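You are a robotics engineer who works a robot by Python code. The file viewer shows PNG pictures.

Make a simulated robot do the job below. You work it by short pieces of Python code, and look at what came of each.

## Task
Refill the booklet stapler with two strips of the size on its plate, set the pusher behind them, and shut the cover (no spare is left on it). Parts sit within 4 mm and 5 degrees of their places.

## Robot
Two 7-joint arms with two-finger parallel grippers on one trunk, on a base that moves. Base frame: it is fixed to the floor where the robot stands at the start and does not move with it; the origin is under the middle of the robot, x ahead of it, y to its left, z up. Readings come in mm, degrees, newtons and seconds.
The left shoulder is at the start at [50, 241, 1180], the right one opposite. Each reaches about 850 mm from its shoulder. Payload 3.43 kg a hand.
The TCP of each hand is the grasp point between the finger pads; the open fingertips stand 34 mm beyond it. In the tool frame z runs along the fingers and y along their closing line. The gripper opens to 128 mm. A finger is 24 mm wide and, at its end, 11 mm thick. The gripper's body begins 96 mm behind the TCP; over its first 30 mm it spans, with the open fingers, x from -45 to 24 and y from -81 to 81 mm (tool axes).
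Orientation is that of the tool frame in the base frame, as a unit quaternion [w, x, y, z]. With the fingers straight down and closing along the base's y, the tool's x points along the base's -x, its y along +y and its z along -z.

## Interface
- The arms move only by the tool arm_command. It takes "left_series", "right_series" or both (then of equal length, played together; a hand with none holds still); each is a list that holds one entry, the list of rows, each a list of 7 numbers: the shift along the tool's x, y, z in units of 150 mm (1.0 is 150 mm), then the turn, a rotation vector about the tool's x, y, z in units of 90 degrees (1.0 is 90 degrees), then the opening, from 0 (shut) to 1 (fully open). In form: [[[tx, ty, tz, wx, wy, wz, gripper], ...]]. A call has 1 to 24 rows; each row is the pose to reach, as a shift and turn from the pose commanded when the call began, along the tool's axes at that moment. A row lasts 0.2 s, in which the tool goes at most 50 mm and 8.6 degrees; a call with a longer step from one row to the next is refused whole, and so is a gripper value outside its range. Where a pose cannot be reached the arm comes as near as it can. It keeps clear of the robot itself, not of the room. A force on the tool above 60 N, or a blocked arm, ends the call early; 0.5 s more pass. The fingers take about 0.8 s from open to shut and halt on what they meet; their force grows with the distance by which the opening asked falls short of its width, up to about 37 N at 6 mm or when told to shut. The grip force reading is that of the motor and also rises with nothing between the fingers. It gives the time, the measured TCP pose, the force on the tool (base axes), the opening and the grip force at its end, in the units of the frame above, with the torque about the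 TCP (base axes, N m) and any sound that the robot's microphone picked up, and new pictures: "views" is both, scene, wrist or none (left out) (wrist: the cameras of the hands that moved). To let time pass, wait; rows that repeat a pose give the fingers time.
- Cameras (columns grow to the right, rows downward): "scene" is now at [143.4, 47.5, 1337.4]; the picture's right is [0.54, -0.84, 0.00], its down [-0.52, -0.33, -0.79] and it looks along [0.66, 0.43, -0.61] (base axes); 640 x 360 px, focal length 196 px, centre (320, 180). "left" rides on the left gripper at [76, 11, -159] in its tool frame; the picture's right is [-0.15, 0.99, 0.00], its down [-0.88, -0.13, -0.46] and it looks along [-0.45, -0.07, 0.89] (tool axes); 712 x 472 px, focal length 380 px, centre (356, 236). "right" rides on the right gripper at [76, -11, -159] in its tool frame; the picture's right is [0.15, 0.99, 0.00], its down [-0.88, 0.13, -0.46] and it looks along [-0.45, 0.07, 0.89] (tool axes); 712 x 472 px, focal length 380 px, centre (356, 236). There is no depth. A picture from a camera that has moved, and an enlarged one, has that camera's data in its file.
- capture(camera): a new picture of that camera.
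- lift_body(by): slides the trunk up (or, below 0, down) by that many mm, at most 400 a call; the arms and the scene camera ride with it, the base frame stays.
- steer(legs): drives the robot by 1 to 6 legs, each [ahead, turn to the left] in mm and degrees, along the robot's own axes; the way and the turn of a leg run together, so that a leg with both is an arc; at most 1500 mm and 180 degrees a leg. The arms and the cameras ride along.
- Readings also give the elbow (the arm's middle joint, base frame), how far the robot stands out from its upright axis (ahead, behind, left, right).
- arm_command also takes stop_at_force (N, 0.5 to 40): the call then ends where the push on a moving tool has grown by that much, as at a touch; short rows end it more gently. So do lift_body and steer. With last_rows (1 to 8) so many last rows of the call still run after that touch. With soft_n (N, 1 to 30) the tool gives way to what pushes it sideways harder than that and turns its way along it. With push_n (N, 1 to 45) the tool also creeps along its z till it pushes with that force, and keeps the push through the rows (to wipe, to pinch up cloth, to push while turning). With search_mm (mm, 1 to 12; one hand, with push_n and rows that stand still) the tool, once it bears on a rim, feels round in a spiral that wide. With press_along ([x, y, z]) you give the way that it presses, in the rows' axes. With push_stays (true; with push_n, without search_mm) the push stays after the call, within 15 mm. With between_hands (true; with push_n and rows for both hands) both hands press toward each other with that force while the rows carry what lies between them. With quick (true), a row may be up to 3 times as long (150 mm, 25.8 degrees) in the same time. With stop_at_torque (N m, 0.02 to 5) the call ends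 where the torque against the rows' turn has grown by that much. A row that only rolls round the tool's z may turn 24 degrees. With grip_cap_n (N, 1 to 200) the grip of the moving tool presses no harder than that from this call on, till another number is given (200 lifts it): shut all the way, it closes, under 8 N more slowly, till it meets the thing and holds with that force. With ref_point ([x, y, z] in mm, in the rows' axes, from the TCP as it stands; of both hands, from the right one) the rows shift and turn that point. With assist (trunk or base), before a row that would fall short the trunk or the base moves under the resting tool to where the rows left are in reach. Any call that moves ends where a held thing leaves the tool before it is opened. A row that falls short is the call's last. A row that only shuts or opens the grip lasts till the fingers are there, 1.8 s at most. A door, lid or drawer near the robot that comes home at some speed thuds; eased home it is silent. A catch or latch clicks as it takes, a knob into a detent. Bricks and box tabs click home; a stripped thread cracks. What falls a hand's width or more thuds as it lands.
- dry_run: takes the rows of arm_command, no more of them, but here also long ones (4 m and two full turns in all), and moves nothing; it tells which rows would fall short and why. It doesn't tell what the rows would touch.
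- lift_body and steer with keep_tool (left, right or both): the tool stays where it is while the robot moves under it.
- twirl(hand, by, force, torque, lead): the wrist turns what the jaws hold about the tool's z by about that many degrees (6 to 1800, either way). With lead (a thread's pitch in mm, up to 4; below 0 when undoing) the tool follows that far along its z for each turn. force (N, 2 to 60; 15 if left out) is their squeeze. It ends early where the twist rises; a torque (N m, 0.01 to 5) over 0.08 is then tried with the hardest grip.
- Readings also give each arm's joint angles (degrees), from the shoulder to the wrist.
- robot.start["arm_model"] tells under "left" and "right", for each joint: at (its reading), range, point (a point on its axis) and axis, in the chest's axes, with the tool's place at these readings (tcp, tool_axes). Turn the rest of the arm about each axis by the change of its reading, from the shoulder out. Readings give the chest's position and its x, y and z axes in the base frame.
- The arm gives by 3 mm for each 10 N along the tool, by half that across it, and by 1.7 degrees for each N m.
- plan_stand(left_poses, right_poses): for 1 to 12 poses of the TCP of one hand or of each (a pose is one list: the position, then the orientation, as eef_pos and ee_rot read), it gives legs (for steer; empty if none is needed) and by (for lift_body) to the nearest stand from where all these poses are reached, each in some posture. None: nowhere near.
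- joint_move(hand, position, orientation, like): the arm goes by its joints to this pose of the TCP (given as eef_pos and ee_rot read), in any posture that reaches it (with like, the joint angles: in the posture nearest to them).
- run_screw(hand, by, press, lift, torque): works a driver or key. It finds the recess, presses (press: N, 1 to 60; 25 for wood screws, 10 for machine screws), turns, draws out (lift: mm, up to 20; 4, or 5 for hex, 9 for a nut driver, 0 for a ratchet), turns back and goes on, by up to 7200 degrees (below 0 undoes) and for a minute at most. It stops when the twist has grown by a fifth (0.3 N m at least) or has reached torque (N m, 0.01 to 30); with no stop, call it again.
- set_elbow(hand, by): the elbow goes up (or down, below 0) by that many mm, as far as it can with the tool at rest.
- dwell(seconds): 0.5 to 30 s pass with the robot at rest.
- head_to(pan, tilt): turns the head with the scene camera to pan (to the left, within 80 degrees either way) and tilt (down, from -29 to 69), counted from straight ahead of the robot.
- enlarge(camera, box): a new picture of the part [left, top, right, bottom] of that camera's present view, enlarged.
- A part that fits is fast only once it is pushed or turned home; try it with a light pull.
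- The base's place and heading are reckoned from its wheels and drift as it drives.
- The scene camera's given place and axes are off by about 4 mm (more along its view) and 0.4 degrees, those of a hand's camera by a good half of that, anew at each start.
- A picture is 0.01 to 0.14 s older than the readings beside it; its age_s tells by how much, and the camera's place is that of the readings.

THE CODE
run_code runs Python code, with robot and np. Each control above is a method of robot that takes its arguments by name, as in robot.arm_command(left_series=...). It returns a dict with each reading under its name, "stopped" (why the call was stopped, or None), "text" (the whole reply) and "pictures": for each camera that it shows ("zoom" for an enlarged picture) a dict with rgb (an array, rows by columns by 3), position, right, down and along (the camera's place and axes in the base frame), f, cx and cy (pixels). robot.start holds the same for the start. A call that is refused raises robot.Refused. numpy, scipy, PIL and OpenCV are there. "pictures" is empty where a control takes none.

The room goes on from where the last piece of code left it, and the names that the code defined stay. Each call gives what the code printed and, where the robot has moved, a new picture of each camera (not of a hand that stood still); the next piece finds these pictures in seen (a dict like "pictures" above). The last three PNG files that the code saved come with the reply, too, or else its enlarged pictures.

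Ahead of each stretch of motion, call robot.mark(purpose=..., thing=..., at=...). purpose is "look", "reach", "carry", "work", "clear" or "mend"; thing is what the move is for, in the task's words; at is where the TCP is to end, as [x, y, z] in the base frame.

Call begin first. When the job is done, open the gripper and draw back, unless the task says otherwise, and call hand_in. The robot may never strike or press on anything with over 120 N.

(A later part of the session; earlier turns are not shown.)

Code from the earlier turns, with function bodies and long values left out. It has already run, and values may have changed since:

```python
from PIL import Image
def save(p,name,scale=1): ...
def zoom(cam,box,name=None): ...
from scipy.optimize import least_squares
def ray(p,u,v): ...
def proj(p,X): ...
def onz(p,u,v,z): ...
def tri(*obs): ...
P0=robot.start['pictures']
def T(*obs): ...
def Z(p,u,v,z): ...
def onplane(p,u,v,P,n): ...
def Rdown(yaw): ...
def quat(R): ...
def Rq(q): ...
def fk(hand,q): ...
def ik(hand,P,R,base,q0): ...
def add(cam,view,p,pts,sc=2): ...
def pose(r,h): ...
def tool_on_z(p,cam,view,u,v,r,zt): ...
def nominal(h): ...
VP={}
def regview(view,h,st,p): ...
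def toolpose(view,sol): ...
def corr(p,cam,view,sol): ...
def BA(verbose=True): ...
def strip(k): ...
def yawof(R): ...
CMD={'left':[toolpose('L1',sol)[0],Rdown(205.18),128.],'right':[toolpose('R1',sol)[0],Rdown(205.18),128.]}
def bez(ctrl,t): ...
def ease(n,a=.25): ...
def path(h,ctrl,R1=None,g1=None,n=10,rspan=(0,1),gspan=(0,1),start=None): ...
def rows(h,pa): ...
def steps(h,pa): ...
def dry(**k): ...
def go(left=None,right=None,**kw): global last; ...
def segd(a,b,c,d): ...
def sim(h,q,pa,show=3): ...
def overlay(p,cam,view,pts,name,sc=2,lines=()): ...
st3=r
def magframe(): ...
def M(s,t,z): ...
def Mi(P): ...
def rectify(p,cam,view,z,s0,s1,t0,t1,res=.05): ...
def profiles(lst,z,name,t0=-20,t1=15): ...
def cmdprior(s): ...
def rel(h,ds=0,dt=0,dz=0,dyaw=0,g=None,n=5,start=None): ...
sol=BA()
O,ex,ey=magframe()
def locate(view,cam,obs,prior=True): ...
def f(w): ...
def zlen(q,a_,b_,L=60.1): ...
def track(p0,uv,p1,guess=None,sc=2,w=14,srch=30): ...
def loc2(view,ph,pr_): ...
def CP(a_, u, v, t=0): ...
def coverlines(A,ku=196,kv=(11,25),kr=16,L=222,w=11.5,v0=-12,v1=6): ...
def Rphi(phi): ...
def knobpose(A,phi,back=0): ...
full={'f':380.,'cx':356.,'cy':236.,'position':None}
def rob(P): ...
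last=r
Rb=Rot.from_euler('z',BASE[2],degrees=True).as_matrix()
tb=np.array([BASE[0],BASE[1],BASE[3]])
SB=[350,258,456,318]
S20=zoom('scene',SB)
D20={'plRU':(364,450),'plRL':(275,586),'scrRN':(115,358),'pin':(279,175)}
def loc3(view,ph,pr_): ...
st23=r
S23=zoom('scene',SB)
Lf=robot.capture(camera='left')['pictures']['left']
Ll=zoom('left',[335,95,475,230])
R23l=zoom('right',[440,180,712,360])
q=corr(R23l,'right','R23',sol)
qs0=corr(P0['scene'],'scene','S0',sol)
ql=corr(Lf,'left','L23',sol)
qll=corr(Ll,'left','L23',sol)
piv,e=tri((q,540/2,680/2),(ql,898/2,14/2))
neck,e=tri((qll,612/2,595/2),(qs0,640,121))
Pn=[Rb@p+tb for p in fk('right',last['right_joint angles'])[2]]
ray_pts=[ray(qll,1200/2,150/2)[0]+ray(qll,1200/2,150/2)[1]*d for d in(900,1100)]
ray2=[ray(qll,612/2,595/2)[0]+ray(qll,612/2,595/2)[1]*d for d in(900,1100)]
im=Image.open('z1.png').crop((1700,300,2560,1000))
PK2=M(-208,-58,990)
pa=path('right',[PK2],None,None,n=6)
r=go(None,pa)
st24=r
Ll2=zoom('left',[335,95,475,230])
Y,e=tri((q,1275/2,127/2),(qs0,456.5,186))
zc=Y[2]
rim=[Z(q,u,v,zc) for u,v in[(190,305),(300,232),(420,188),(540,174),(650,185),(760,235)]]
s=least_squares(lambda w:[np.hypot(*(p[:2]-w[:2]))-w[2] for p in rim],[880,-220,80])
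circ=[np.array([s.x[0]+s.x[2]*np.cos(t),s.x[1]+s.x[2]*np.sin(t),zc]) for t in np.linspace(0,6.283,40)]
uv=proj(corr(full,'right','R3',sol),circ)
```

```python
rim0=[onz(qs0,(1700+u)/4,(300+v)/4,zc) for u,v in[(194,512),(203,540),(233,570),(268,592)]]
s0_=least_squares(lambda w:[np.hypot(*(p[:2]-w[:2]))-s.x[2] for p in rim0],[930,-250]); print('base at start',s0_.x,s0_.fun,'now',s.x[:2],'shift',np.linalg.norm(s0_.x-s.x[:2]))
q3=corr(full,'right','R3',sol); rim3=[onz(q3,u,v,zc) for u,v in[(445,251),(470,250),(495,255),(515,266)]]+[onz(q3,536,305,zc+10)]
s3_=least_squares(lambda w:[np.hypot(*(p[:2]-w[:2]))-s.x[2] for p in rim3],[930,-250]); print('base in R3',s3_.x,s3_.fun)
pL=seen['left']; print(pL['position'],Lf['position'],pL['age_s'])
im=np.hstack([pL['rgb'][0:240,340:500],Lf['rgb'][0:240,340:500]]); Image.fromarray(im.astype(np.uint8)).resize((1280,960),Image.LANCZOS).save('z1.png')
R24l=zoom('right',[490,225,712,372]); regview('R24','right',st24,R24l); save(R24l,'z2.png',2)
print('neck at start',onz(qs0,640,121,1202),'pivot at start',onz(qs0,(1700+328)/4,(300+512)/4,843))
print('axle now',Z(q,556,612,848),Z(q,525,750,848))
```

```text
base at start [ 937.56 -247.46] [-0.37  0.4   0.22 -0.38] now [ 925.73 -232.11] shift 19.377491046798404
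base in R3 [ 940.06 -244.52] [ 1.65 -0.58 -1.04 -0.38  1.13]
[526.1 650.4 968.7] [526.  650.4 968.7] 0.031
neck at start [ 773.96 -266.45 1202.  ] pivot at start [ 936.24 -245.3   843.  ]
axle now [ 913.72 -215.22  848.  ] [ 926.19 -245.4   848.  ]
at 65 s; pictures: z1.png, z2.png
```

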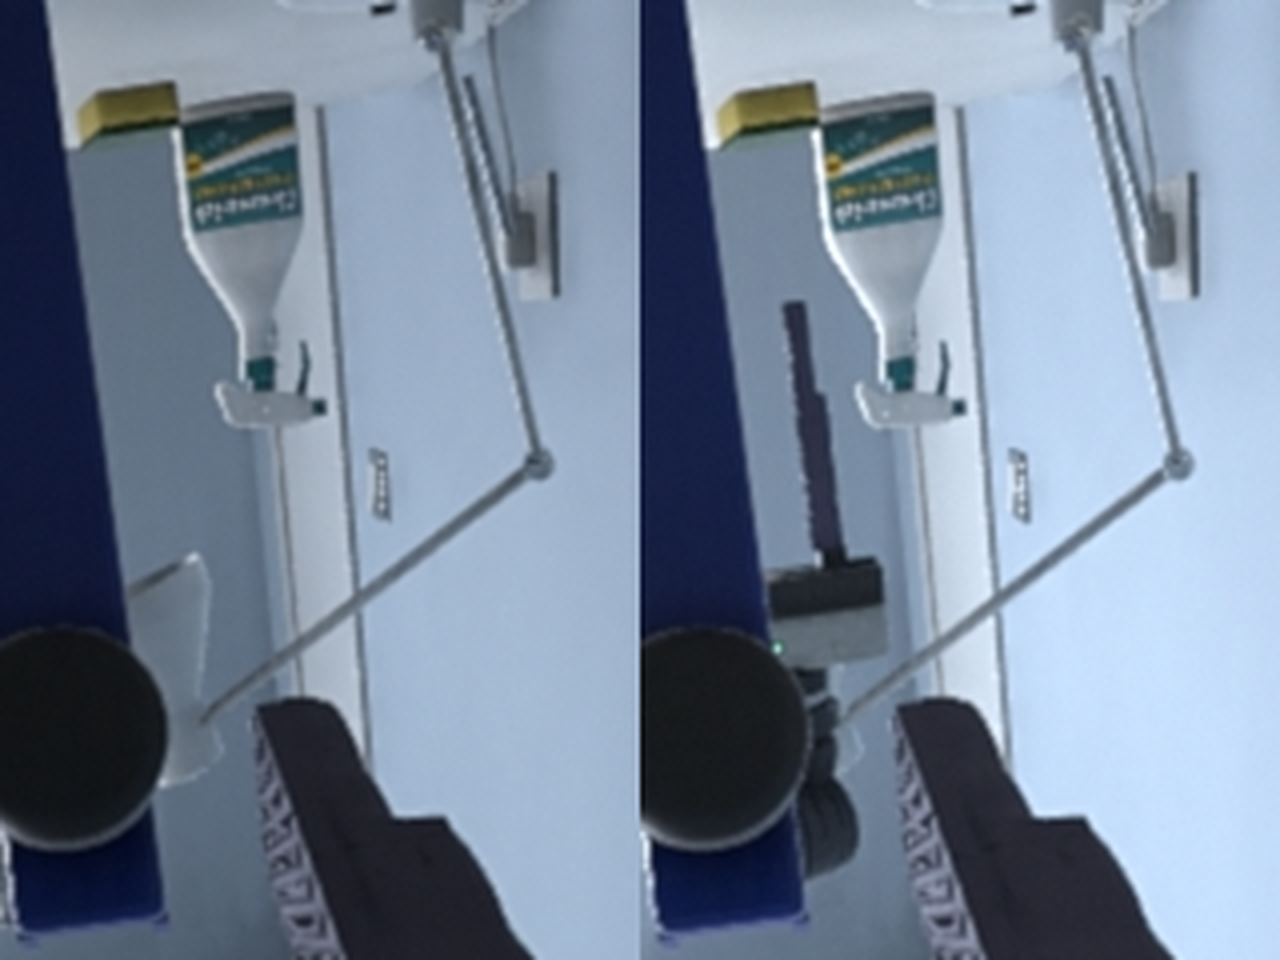

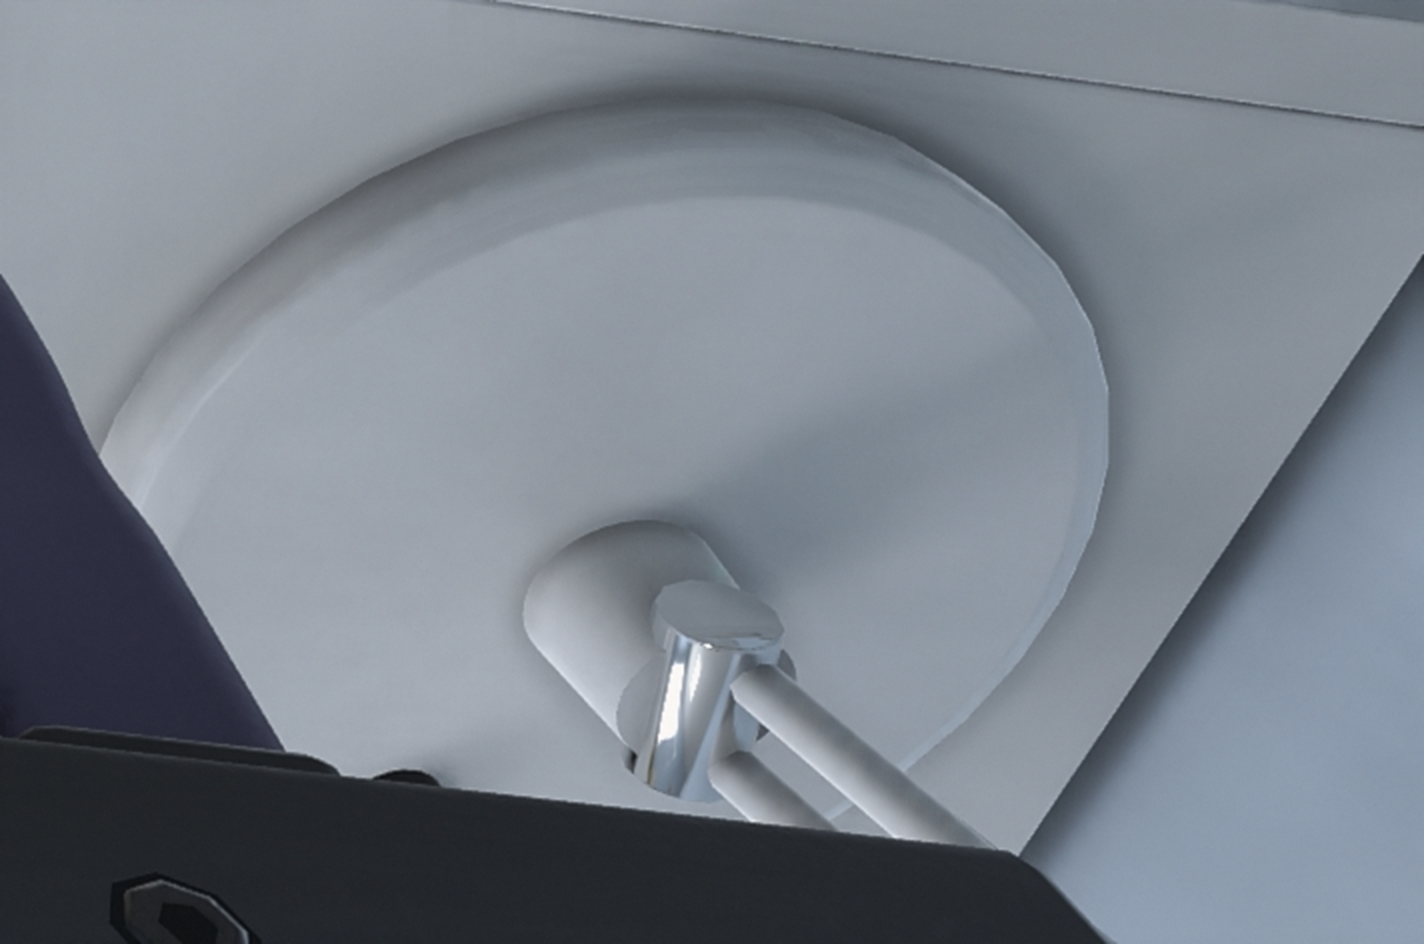

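```python
KU,KV=198.7,29.5
Pk,Rk=knobpose(120,175)
pa=path('left',[Pk],Rk,46,n=6); pa+=[[Pk,Rk,0]]
robot.mark(purpose='reach',thing='cover',at=Pk.tolist())
r=go(pa,grip_cap_n=14); st25=r
def arcpath(A0,A1,n): return [knobpose(A,87+88*A/120)+[0] for A in A0+(A1-A0)*ease(n)]
arc=arcpath(120,7,24); dry(left=arc+[]); print(sim('left',last['left_joint angles'],arc+arcpath(7,-1,2),5))
L25=zoom('left',[255,125,450,254]); regview('L25','left',st25,L25); overlay(L25,'left','L25',[],'z1.png',1,coverlines(120,KU,(24,35),17,224))
S25=zoom('scene',[290,160,396,220]); save(S25,'z2.png',1)
```

```text
left cmd [ 559.7   436.71 1025.89] read [ 560.2  437.3 1024.3] d [ 0.5   0.59 -1.59] drot [ 0.3  -0.02 -0.  ] F [2.9, -1.5, 0.5] T [0.0, 0.02, 0.04] w 34.9 gf 10.6 elbow [224.8, 569.8, 1057.2] q [51.4, 49.0, -48.8, 68.1, 148.6, -93.1, -90.6]
stopped None chest [219.8, 55.8, 1181.4] clock 68.7 {"left joints allow a turn about the tool's z of": [90.0, -270.0]}
{'left': (np.float64(21.40907100113108), np.float64(4.278829604130851))}
every row is in reach
   [ 560.  433. 1029.] [ 52.  49. -49.  69. 148. -93. -90.] 0.0 [ 227.  571. 1059.] 213
   [ 573.  371. 1066.] [ 61.  51. -53.  87. 137. -81. -73.] 0.0 [ 234.  582. 1091.] 152
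   [ 595.  268. 1077.] [ 77.  40. -63.  99. 117. -76. -46.] 0.0 [ 305.  565. 1136.] 133
   [ 614.  174. 1035.] [ 89.  19. -77.  96. 102. -79. -26.] 0.0 [ 398.  495. 1179.] 162
   [626. 115. 962.] [ 91.  -3. -89.  83.  93. -85. -18.] 0.0 [ 455.  393. 1189.] 155
   [630.  99. 913.] [ 90. -14. -96.  72.  91. -88. -18.] 0.0 [ 469.  334. 1178.] 163
(array([ 89.78, -13.94, -96.06,  71.94,  90.53, -87.79, -17.54]), np.float64(127.08448563581598))
at 69 s; pictures: scene, left, z1.png, z2.png
```

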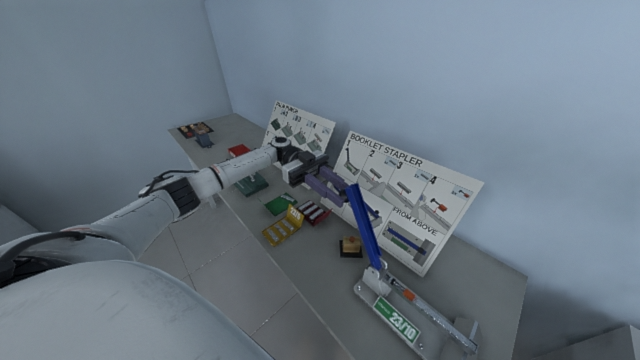

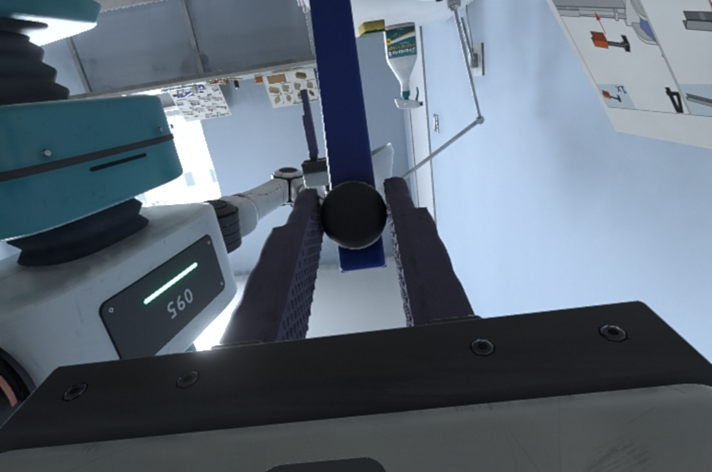

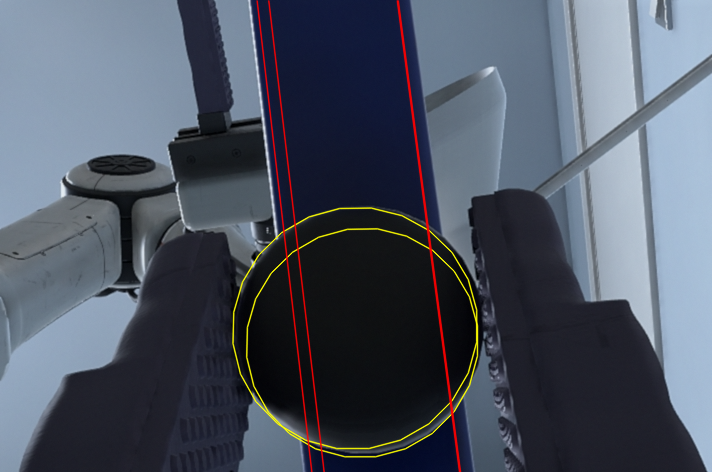

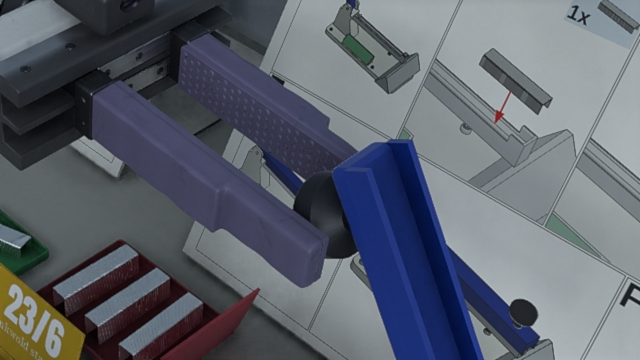

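```python
S26=zoom('scene',[360,265,502,345]); save(S26,'z1.png',2)
S26b=zoom('scene',SB)
locate('S26','scene',[(S26b,{n:track(S20,uv,S26b,w=10,srch=10) for n,uv in D20.items()},2)])
qs_=corr(S26b,'scene','S26',sol)
for n,uv in{'orange front':(793,447),'orange rear':(683,360),'black rear':(529,236),'strip rear':(793,464)}.items():
    uv=track(S23,uv,S26b,w=10,srch=10); print(n,Mi(onplane(qs_,uv[0]/2,uv[1]/2,M(0,6.3,0),ey)))
```

```text
S26 [ 0.04  0.15 -0.27  0.01 -0.05  0.04] res [ 0.4 -0.4 -0.1 -0.4  0.6  0.1 -0.8  0.7]
orange front [123.56   6.3  862.89]
orange rear [145.19   6.3  862.59]
black rear [178.22   6.3  862.33]
strip rear [121.96   6.3  858.23]
at 69 s; pictures: z1.png
```

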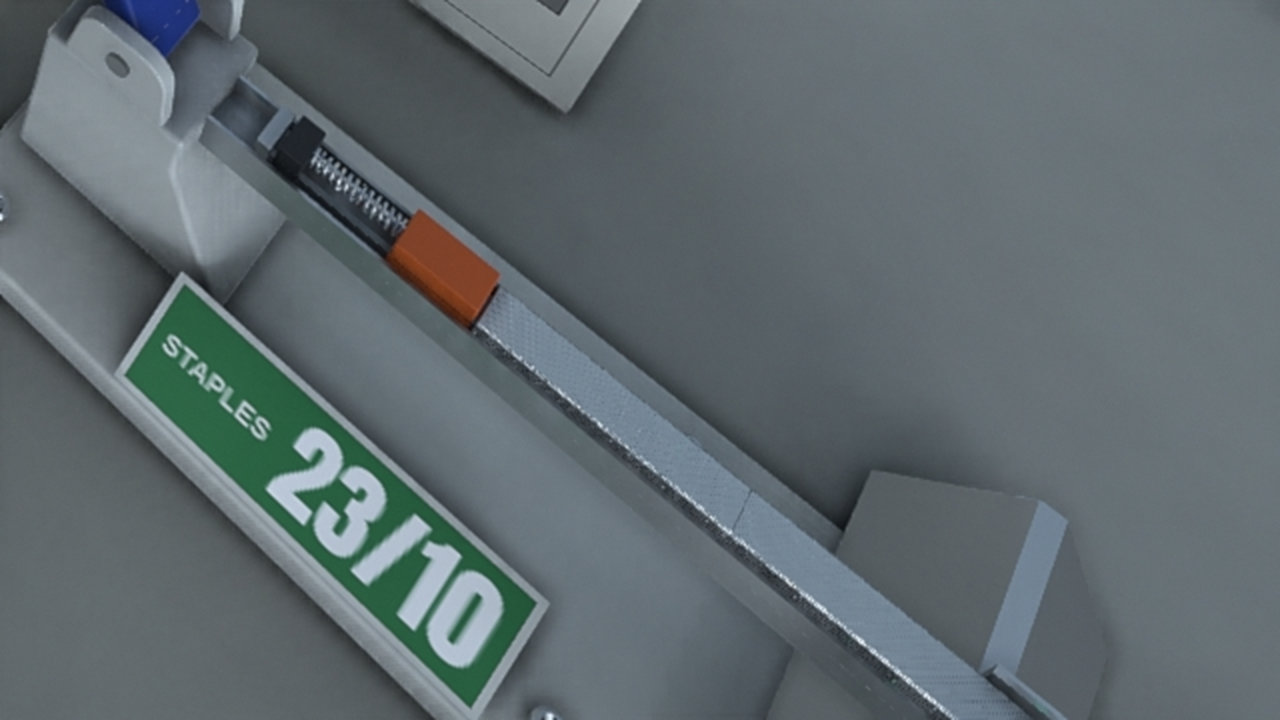

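```python
robot.mark(purpose='work',thing='cover',at=knobpose(0,87)[0].tolist())
r=go(arcpath(120,6,24)); st27=r
S27=zoom('scene',[350,250,528,350]); overlay(S27,'scene','S27',[],'z1.png',2,coverlines(6,KU,(24,35),17,224,12.5))
L27=zoom('left',[255,125,450,254]); regview('L27','left',st27,L27); overlay(L27,'left','L27',[],'z2.png',1,coverlines(6,KU,(24,35),17,224,12.5))
```

```text
left cmd [628.52 104.91 936.92] read [628.3 105.6 934.9] d [-0.22  0.69 -2.02] drot [ 0.1  -0.01  0.21] F [-0.4, -1.5, 1.0] T [-0.03, 0.0, -0.02] w 34.9 gf 10.7 elbow [469.1, 363.7, 1183.8] q [91.6, -8.6, -93.0, 77.8, 92.6, -85.8, -17.1]
stopped None chest [218.3, 55.7, 1177.7] clock 73.9 {"left joints allow a turn about the tool's z of": [150.0, -190.0]}
at 74 s; pictures: scene, left, z1.png, z2.png
```

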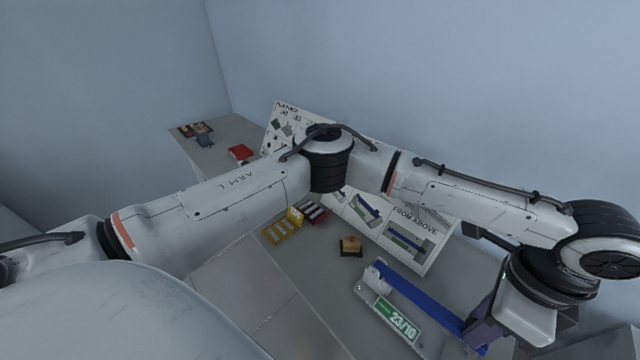

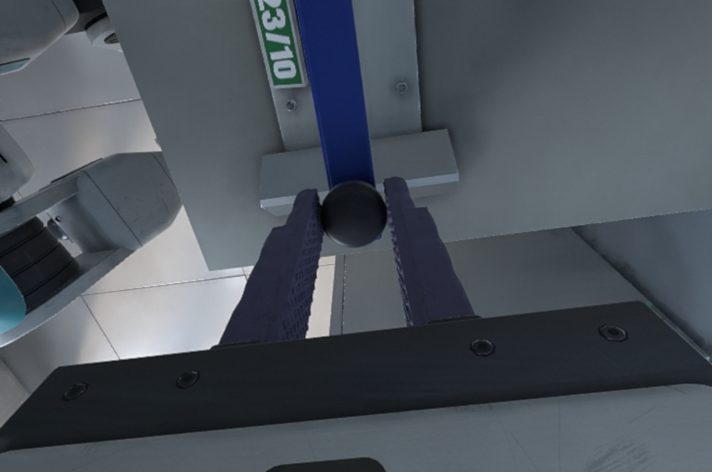

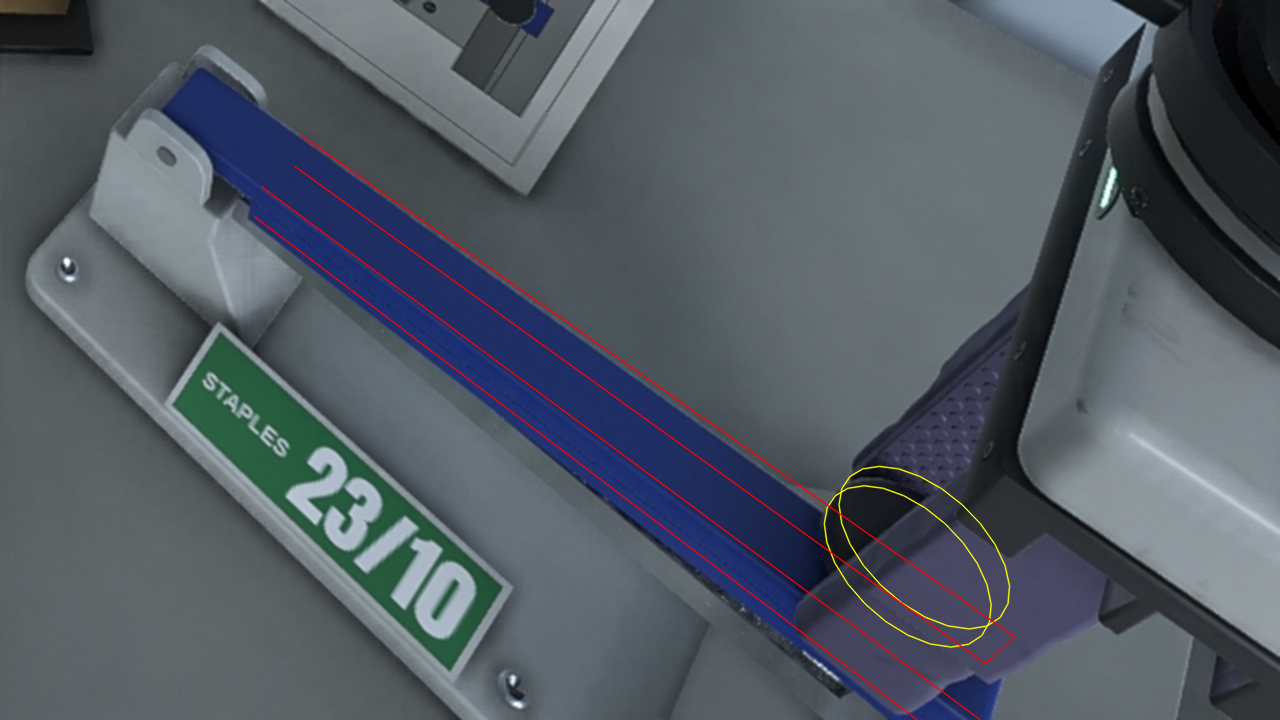

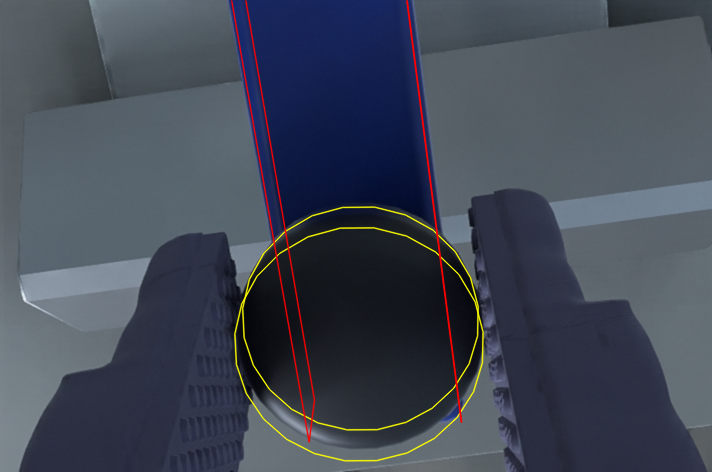

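```python
pa=[knobpose(A,87+88*A/120)+[0] for A in [5.3,4.3,3.3,2.4,1.7,1.2,.8,.4,0,-.4,-.8,-1.2]]
r=go(pa,stop_at_force=12); st28=r; print(r['text'])
S28=zoom('scene',[350,260,528,360]); save(S28,'z1.png',2)
L28s=zoom('left',[265,70,425,176]); regview('L28','left',st28,L28s); save(L28s,'z2.png',1)
```

```text
left cmd [629.86  98.46 912.1 ] read [629.5 100.7 918. ] d [-0.36  2.24  5.9 ] drot [-0.18 -0.34  0.13] F [-0.7, -0.4, 1.3] T [0.05, -0.13, 0.04] w 34.9 gf 11.1 elbow [469.4, 335.1, 1182.7] q [90.9, -13.5, -95.6, 72.9, 91.2, -88.2, -16.8]
stopped stopped in row 12 (left hand): the force on the tool changed by as much as was asked; the commanded pose now lies on the row's line, as far along as the tool got chest [218.2, 55.8, 1177.5] clock 76.7 {"left joints allow a turn about the tool's z of": [150.0, -190.0], 'heard': 'click', 'stopped in row 12 (left hand)': "the force on the tool changed by as much as was asked; the commanded pose now lies on the row's line, as far along as the tool got"}
clock: 76.7
left_eef_pos: [629.5, 100.7, 918.0]
left_ee_rot: [-0.023, 0.63, 0.776, 0.022]
left_force: [-0.7, -0.4, 1.3]
left_ft_torque: [0.05, -0.13, 0.04]
left_grip_width: 34.9
left_grip_force: 11.1
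left_joint angles: [90.9, -13.5, -95.6, 72.9, 91.2, -88.2, -16.8]
left_elbow: [469.4, 335.1, 1182.7]
right_eef_pos: [620.3, -136.2, 989.9]
right_ee_rot: [0.0, 0.631, 0.776, -0.001]
right_force: [-0.4, -0.2, -0.6]
right_ft_torque: [-0.02, -0.03, 0.01]
right_grip_width: 59.6
right_grip_force: 0.1
right_joint angles: [101.3, 89.8, -89.5, 137.6, -81.2, 98.0, -28.2]
right_elbow: [516.0, -413.1, 1180.8]
left joints allow a turn about the tool's z of: [150.0, -190.0]
trunk travel left (down, up): [-349.0, 52.0]
robot x, y, heading: [224.1, 55.0, 25.0]
stands out: [457.0, 280.0, 302.0, 613.0]
chest position: [218.2, 55.8, 1177.5]
chest axes: [[0.9054, 0.4246, 0.0002], [-0.4246, 0.9054, 0.0], [-0.0002, 0.0, 1.0]]
head pan, tilt: [32.9, 37.9]
heard: click
stopped in row 12 (left hand): the force on the tool changed by as much as was asked; the commanded pose now lies on the row's line, as far along as the tool got
at 77 s; pictures: scene, left, z1.png, z2.png
```

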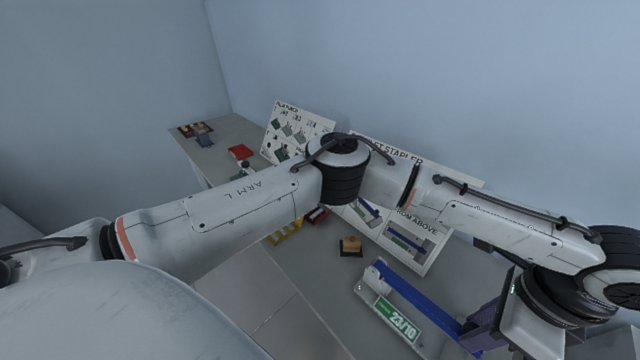

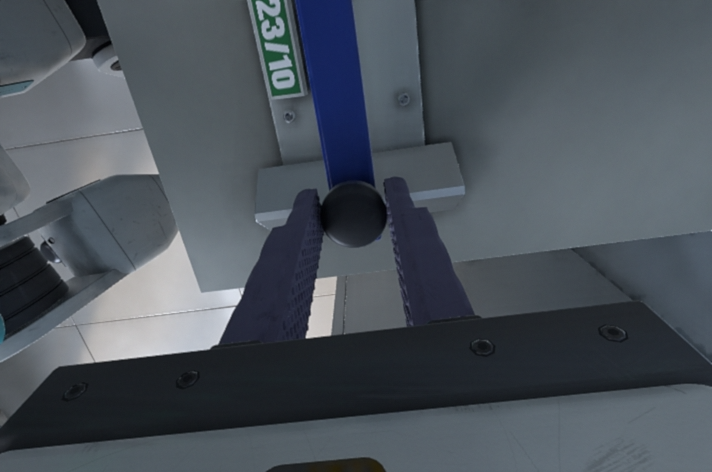

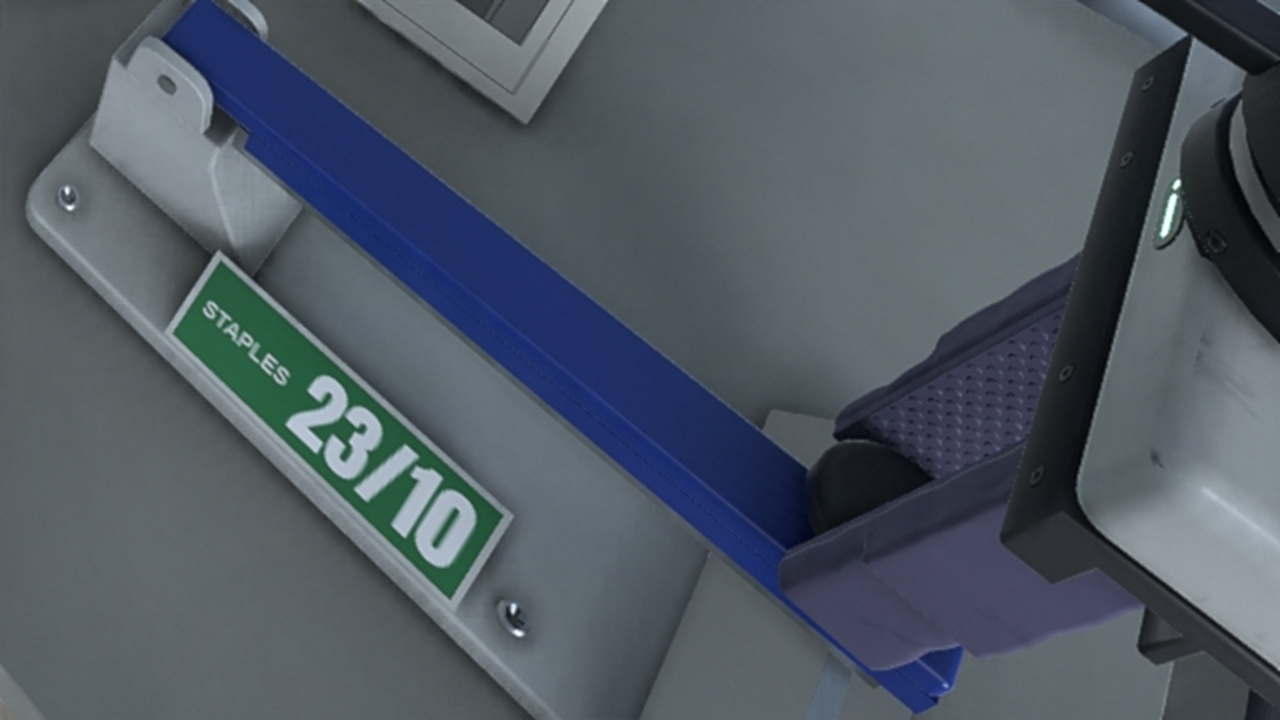

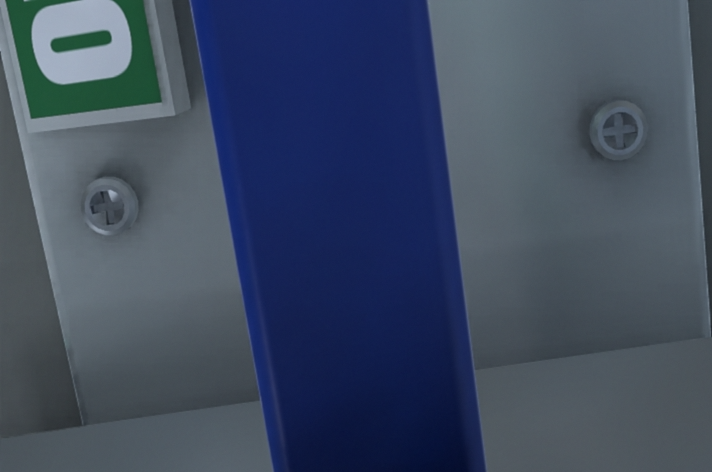

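```python
D28={'plRU':(220,250),'plRL':(165,331),'scrRN':(68,196),'pin':(168,85),'plFU':(514,515),'plFL':(454,611)}
locate('S28','scene',[(S28,D28,2)]); qs_=corr(S28,'scene','S28',sol)
a_,b_=[Mi(onplane(qs_,u/2,v/2,M(0,-12.5,0),ey)) for u,v in((245,149),(917,714))]; print(a_,b_,'angle',np.degrees(np.arctan2(b_[2]-a_[2],a_[0]-b_[0])))
CMD['left']=[pose(st28,'left')[0],Rphi(86.6),0]
C=CMD['left'][0]
r=go([[C+[0,0,dz],CMD['left'][1],0] for dz in(.4,.8,1.2,1.5)],stop_at_force=4); st29=r
S29=zoom('scene',[350,260,528,360]); save(S29,'z1.png',2); print('tip',track(S28,(917,690),S29,w=10,srch=8),'plate',track(S28,(514,515),S29,w=10,srch=8))
```

```text
S28 [ 0.01  0.18 -0.03  0.01 -0.03  0.06] res [-0.4 -0.  -0.   0.4  0.7 -0.2 -0.7  0.2  0.2  0.1  0.2 -0.4]
[191.47 -12.5  852.27] [ -5.83 -12.5  852.65] angle 0.10913000753989394
left cmd [629.5 100.7 919.5] read [629.5 100.6 918.2] d [ 0.  -0.1 -1.3] drot [ 0.52 -0.14  0.13] F [2.5, -1.2, -0.8] T [-0.04, 0.01, 0.06] w 34.9 gf 11.3 elbow [471.1, 332.7, 1180.0] q [91.0, -13.7, -95.6, 72.7, 91.3, -88.4, -16.8]
stopped stopped in row 4 (left hand): the force on the tool changed by as much as was asked; the commanded pose now lies on the row's line, as far along as the tool got chest [218.4, 55.8, 1177.7] clock 78.3 {"left joints allow a turn about the tool's z of": [150.0, -190.0], 'stopped in row 4 (left hand)': "the force on the tool changed by as much as was asked; the commanded pose now lies on the row's line, as far along as the tool got"}
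tip [916.82 690.31] plate [513.77 515.46]
at 78 s; pictures: scene, z1.png
```

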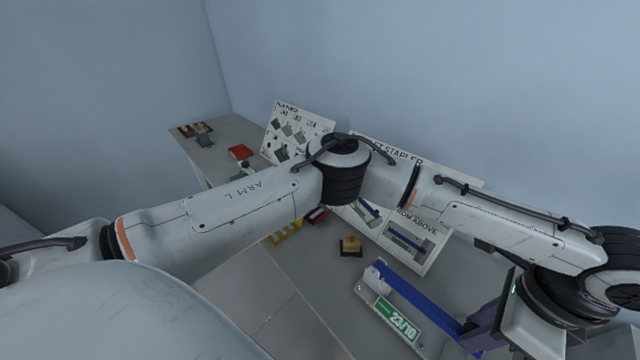

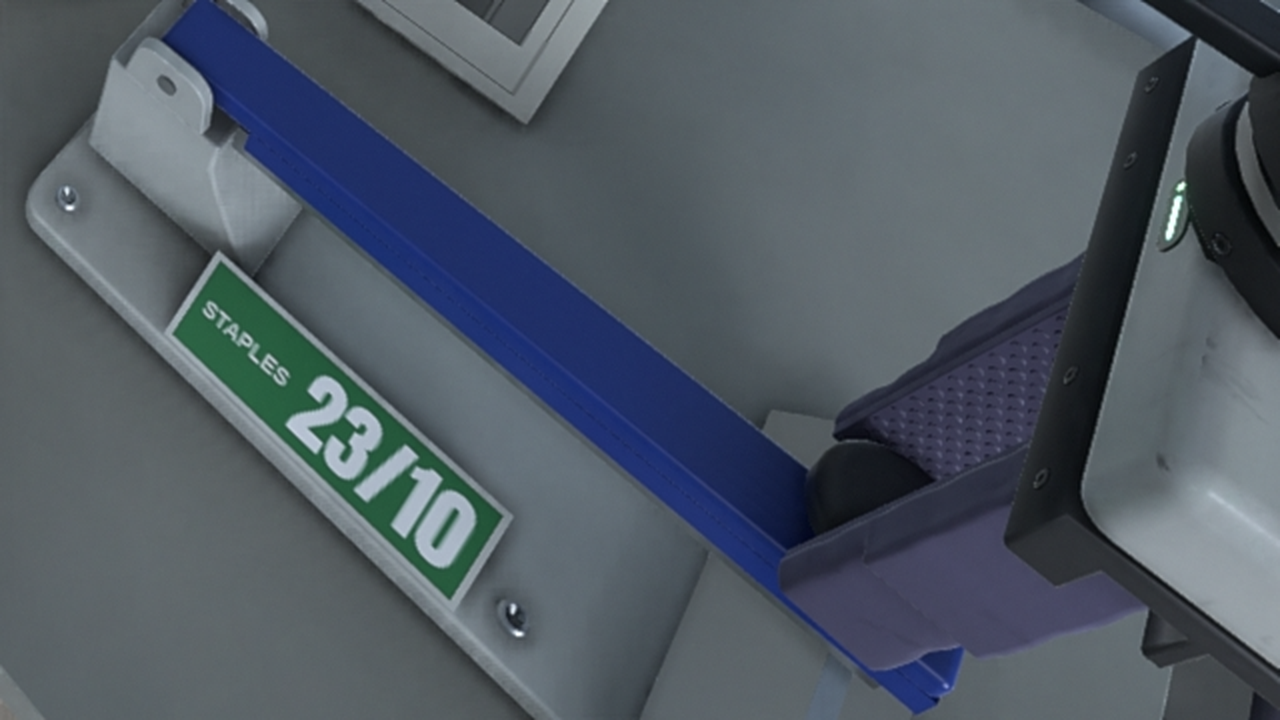

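```python
CMD['left'][0]=pose(st29,'left')[0]; C=CMD['left'][0]; PE=M(110,-70,1030)
robot.mark(purpose='clear',thing='cover',at=PE.tolist())
pa=[[C,CMD['left'][1],56.]]*2
pa+=path('left',[C+[0,0,60],C+ex*15+[0,0,95],PE],Rphi(90),100,n=10,start=pa[-1])
dry(left=pa)
r=go(pa); st30=r
S30=zoom('scene',[350,260,528,360]); save(S30,'z1.png',2); print('tip',track(S28,(917,690),S30,w=10,srch=8),'plate',track(S28,(514,515),S30,w=10,srch=8))
S30b=zoom('scene',[230,160,390,260]); save(S30b,'z2.png',2)
```

```text
{'left': (np.float64(22.3792313740459), np.float64(0.4207920792079216))}
every row is in reach
left cmd [ 542.85  173.28 1030.  ] read [ 541.7  172.6 1031.4] d [-1.15 -0.68  1.4 ] drot [0.16 0.02 0.14] F [0.4, -0.5, 0.9] T [-0.04, -0.02, 0.02] w 100.7 gf 0.3 elbow [426.6, 448.5, 1232.2] q [99.3, 8.5, -82.6, 103.5, 101.0, -96.4, -7.0]
stopped None chest [218.3, 55.8, 1178.1] clock 81.6 {"left joints allow a turn about the tool's z of": [160.0, -220.0]}
weak match (514, 515) 0.17847006
tip [915.82 690.35] plate [519.6  507.04]
at 82 s; pictures: scene, left, z1.png, z2.png
```

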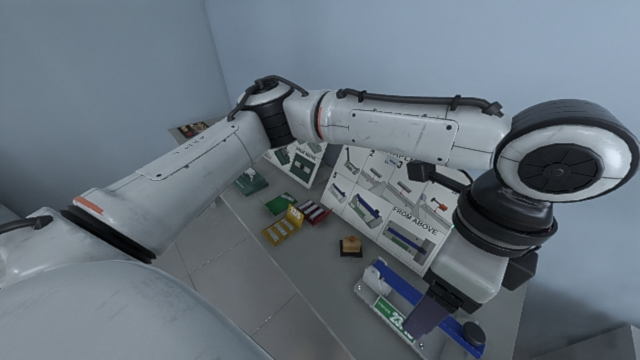

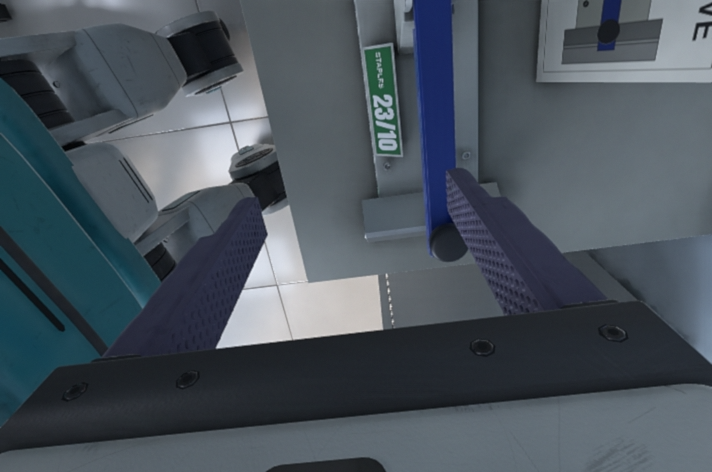

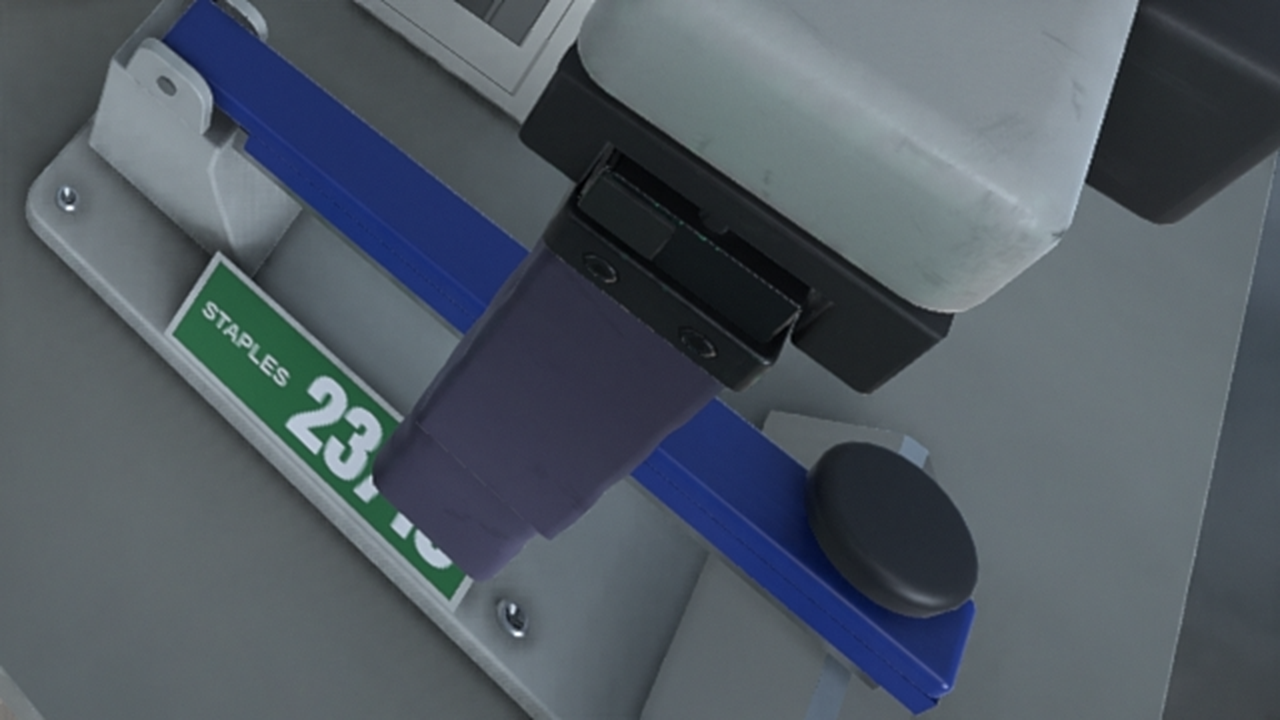

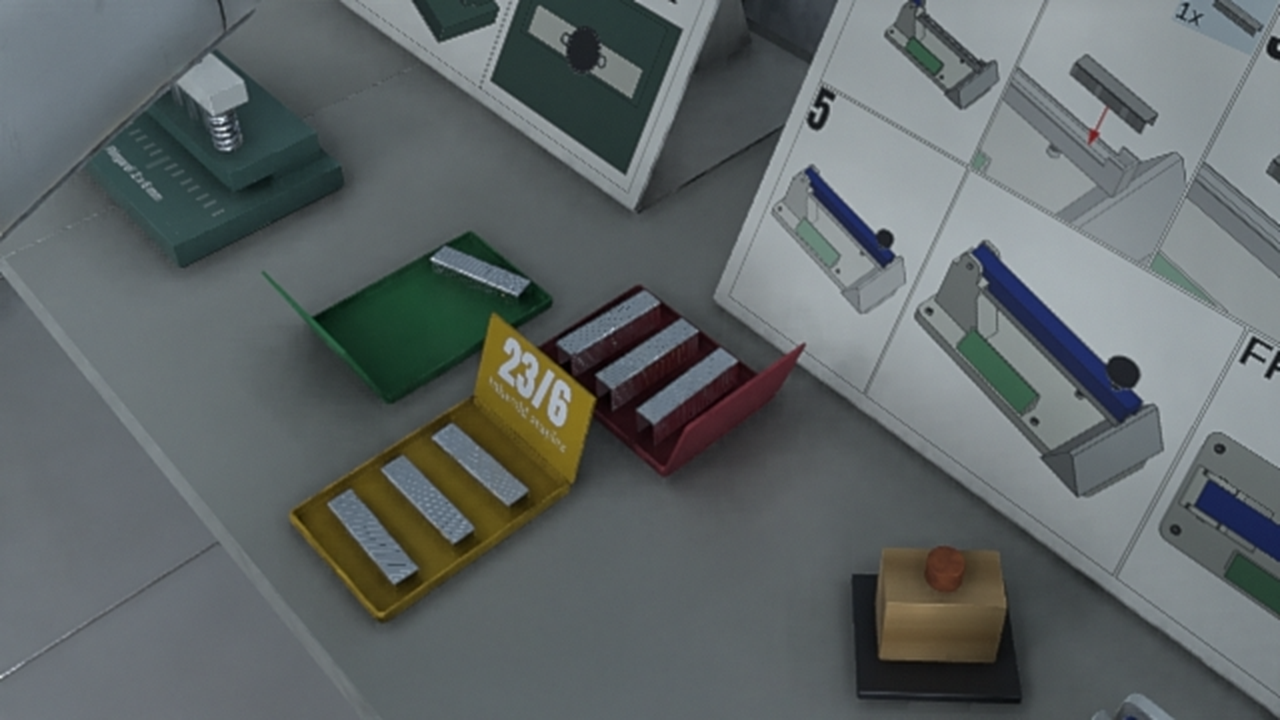

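Request:
hand_in()

```text
Handed in.
```

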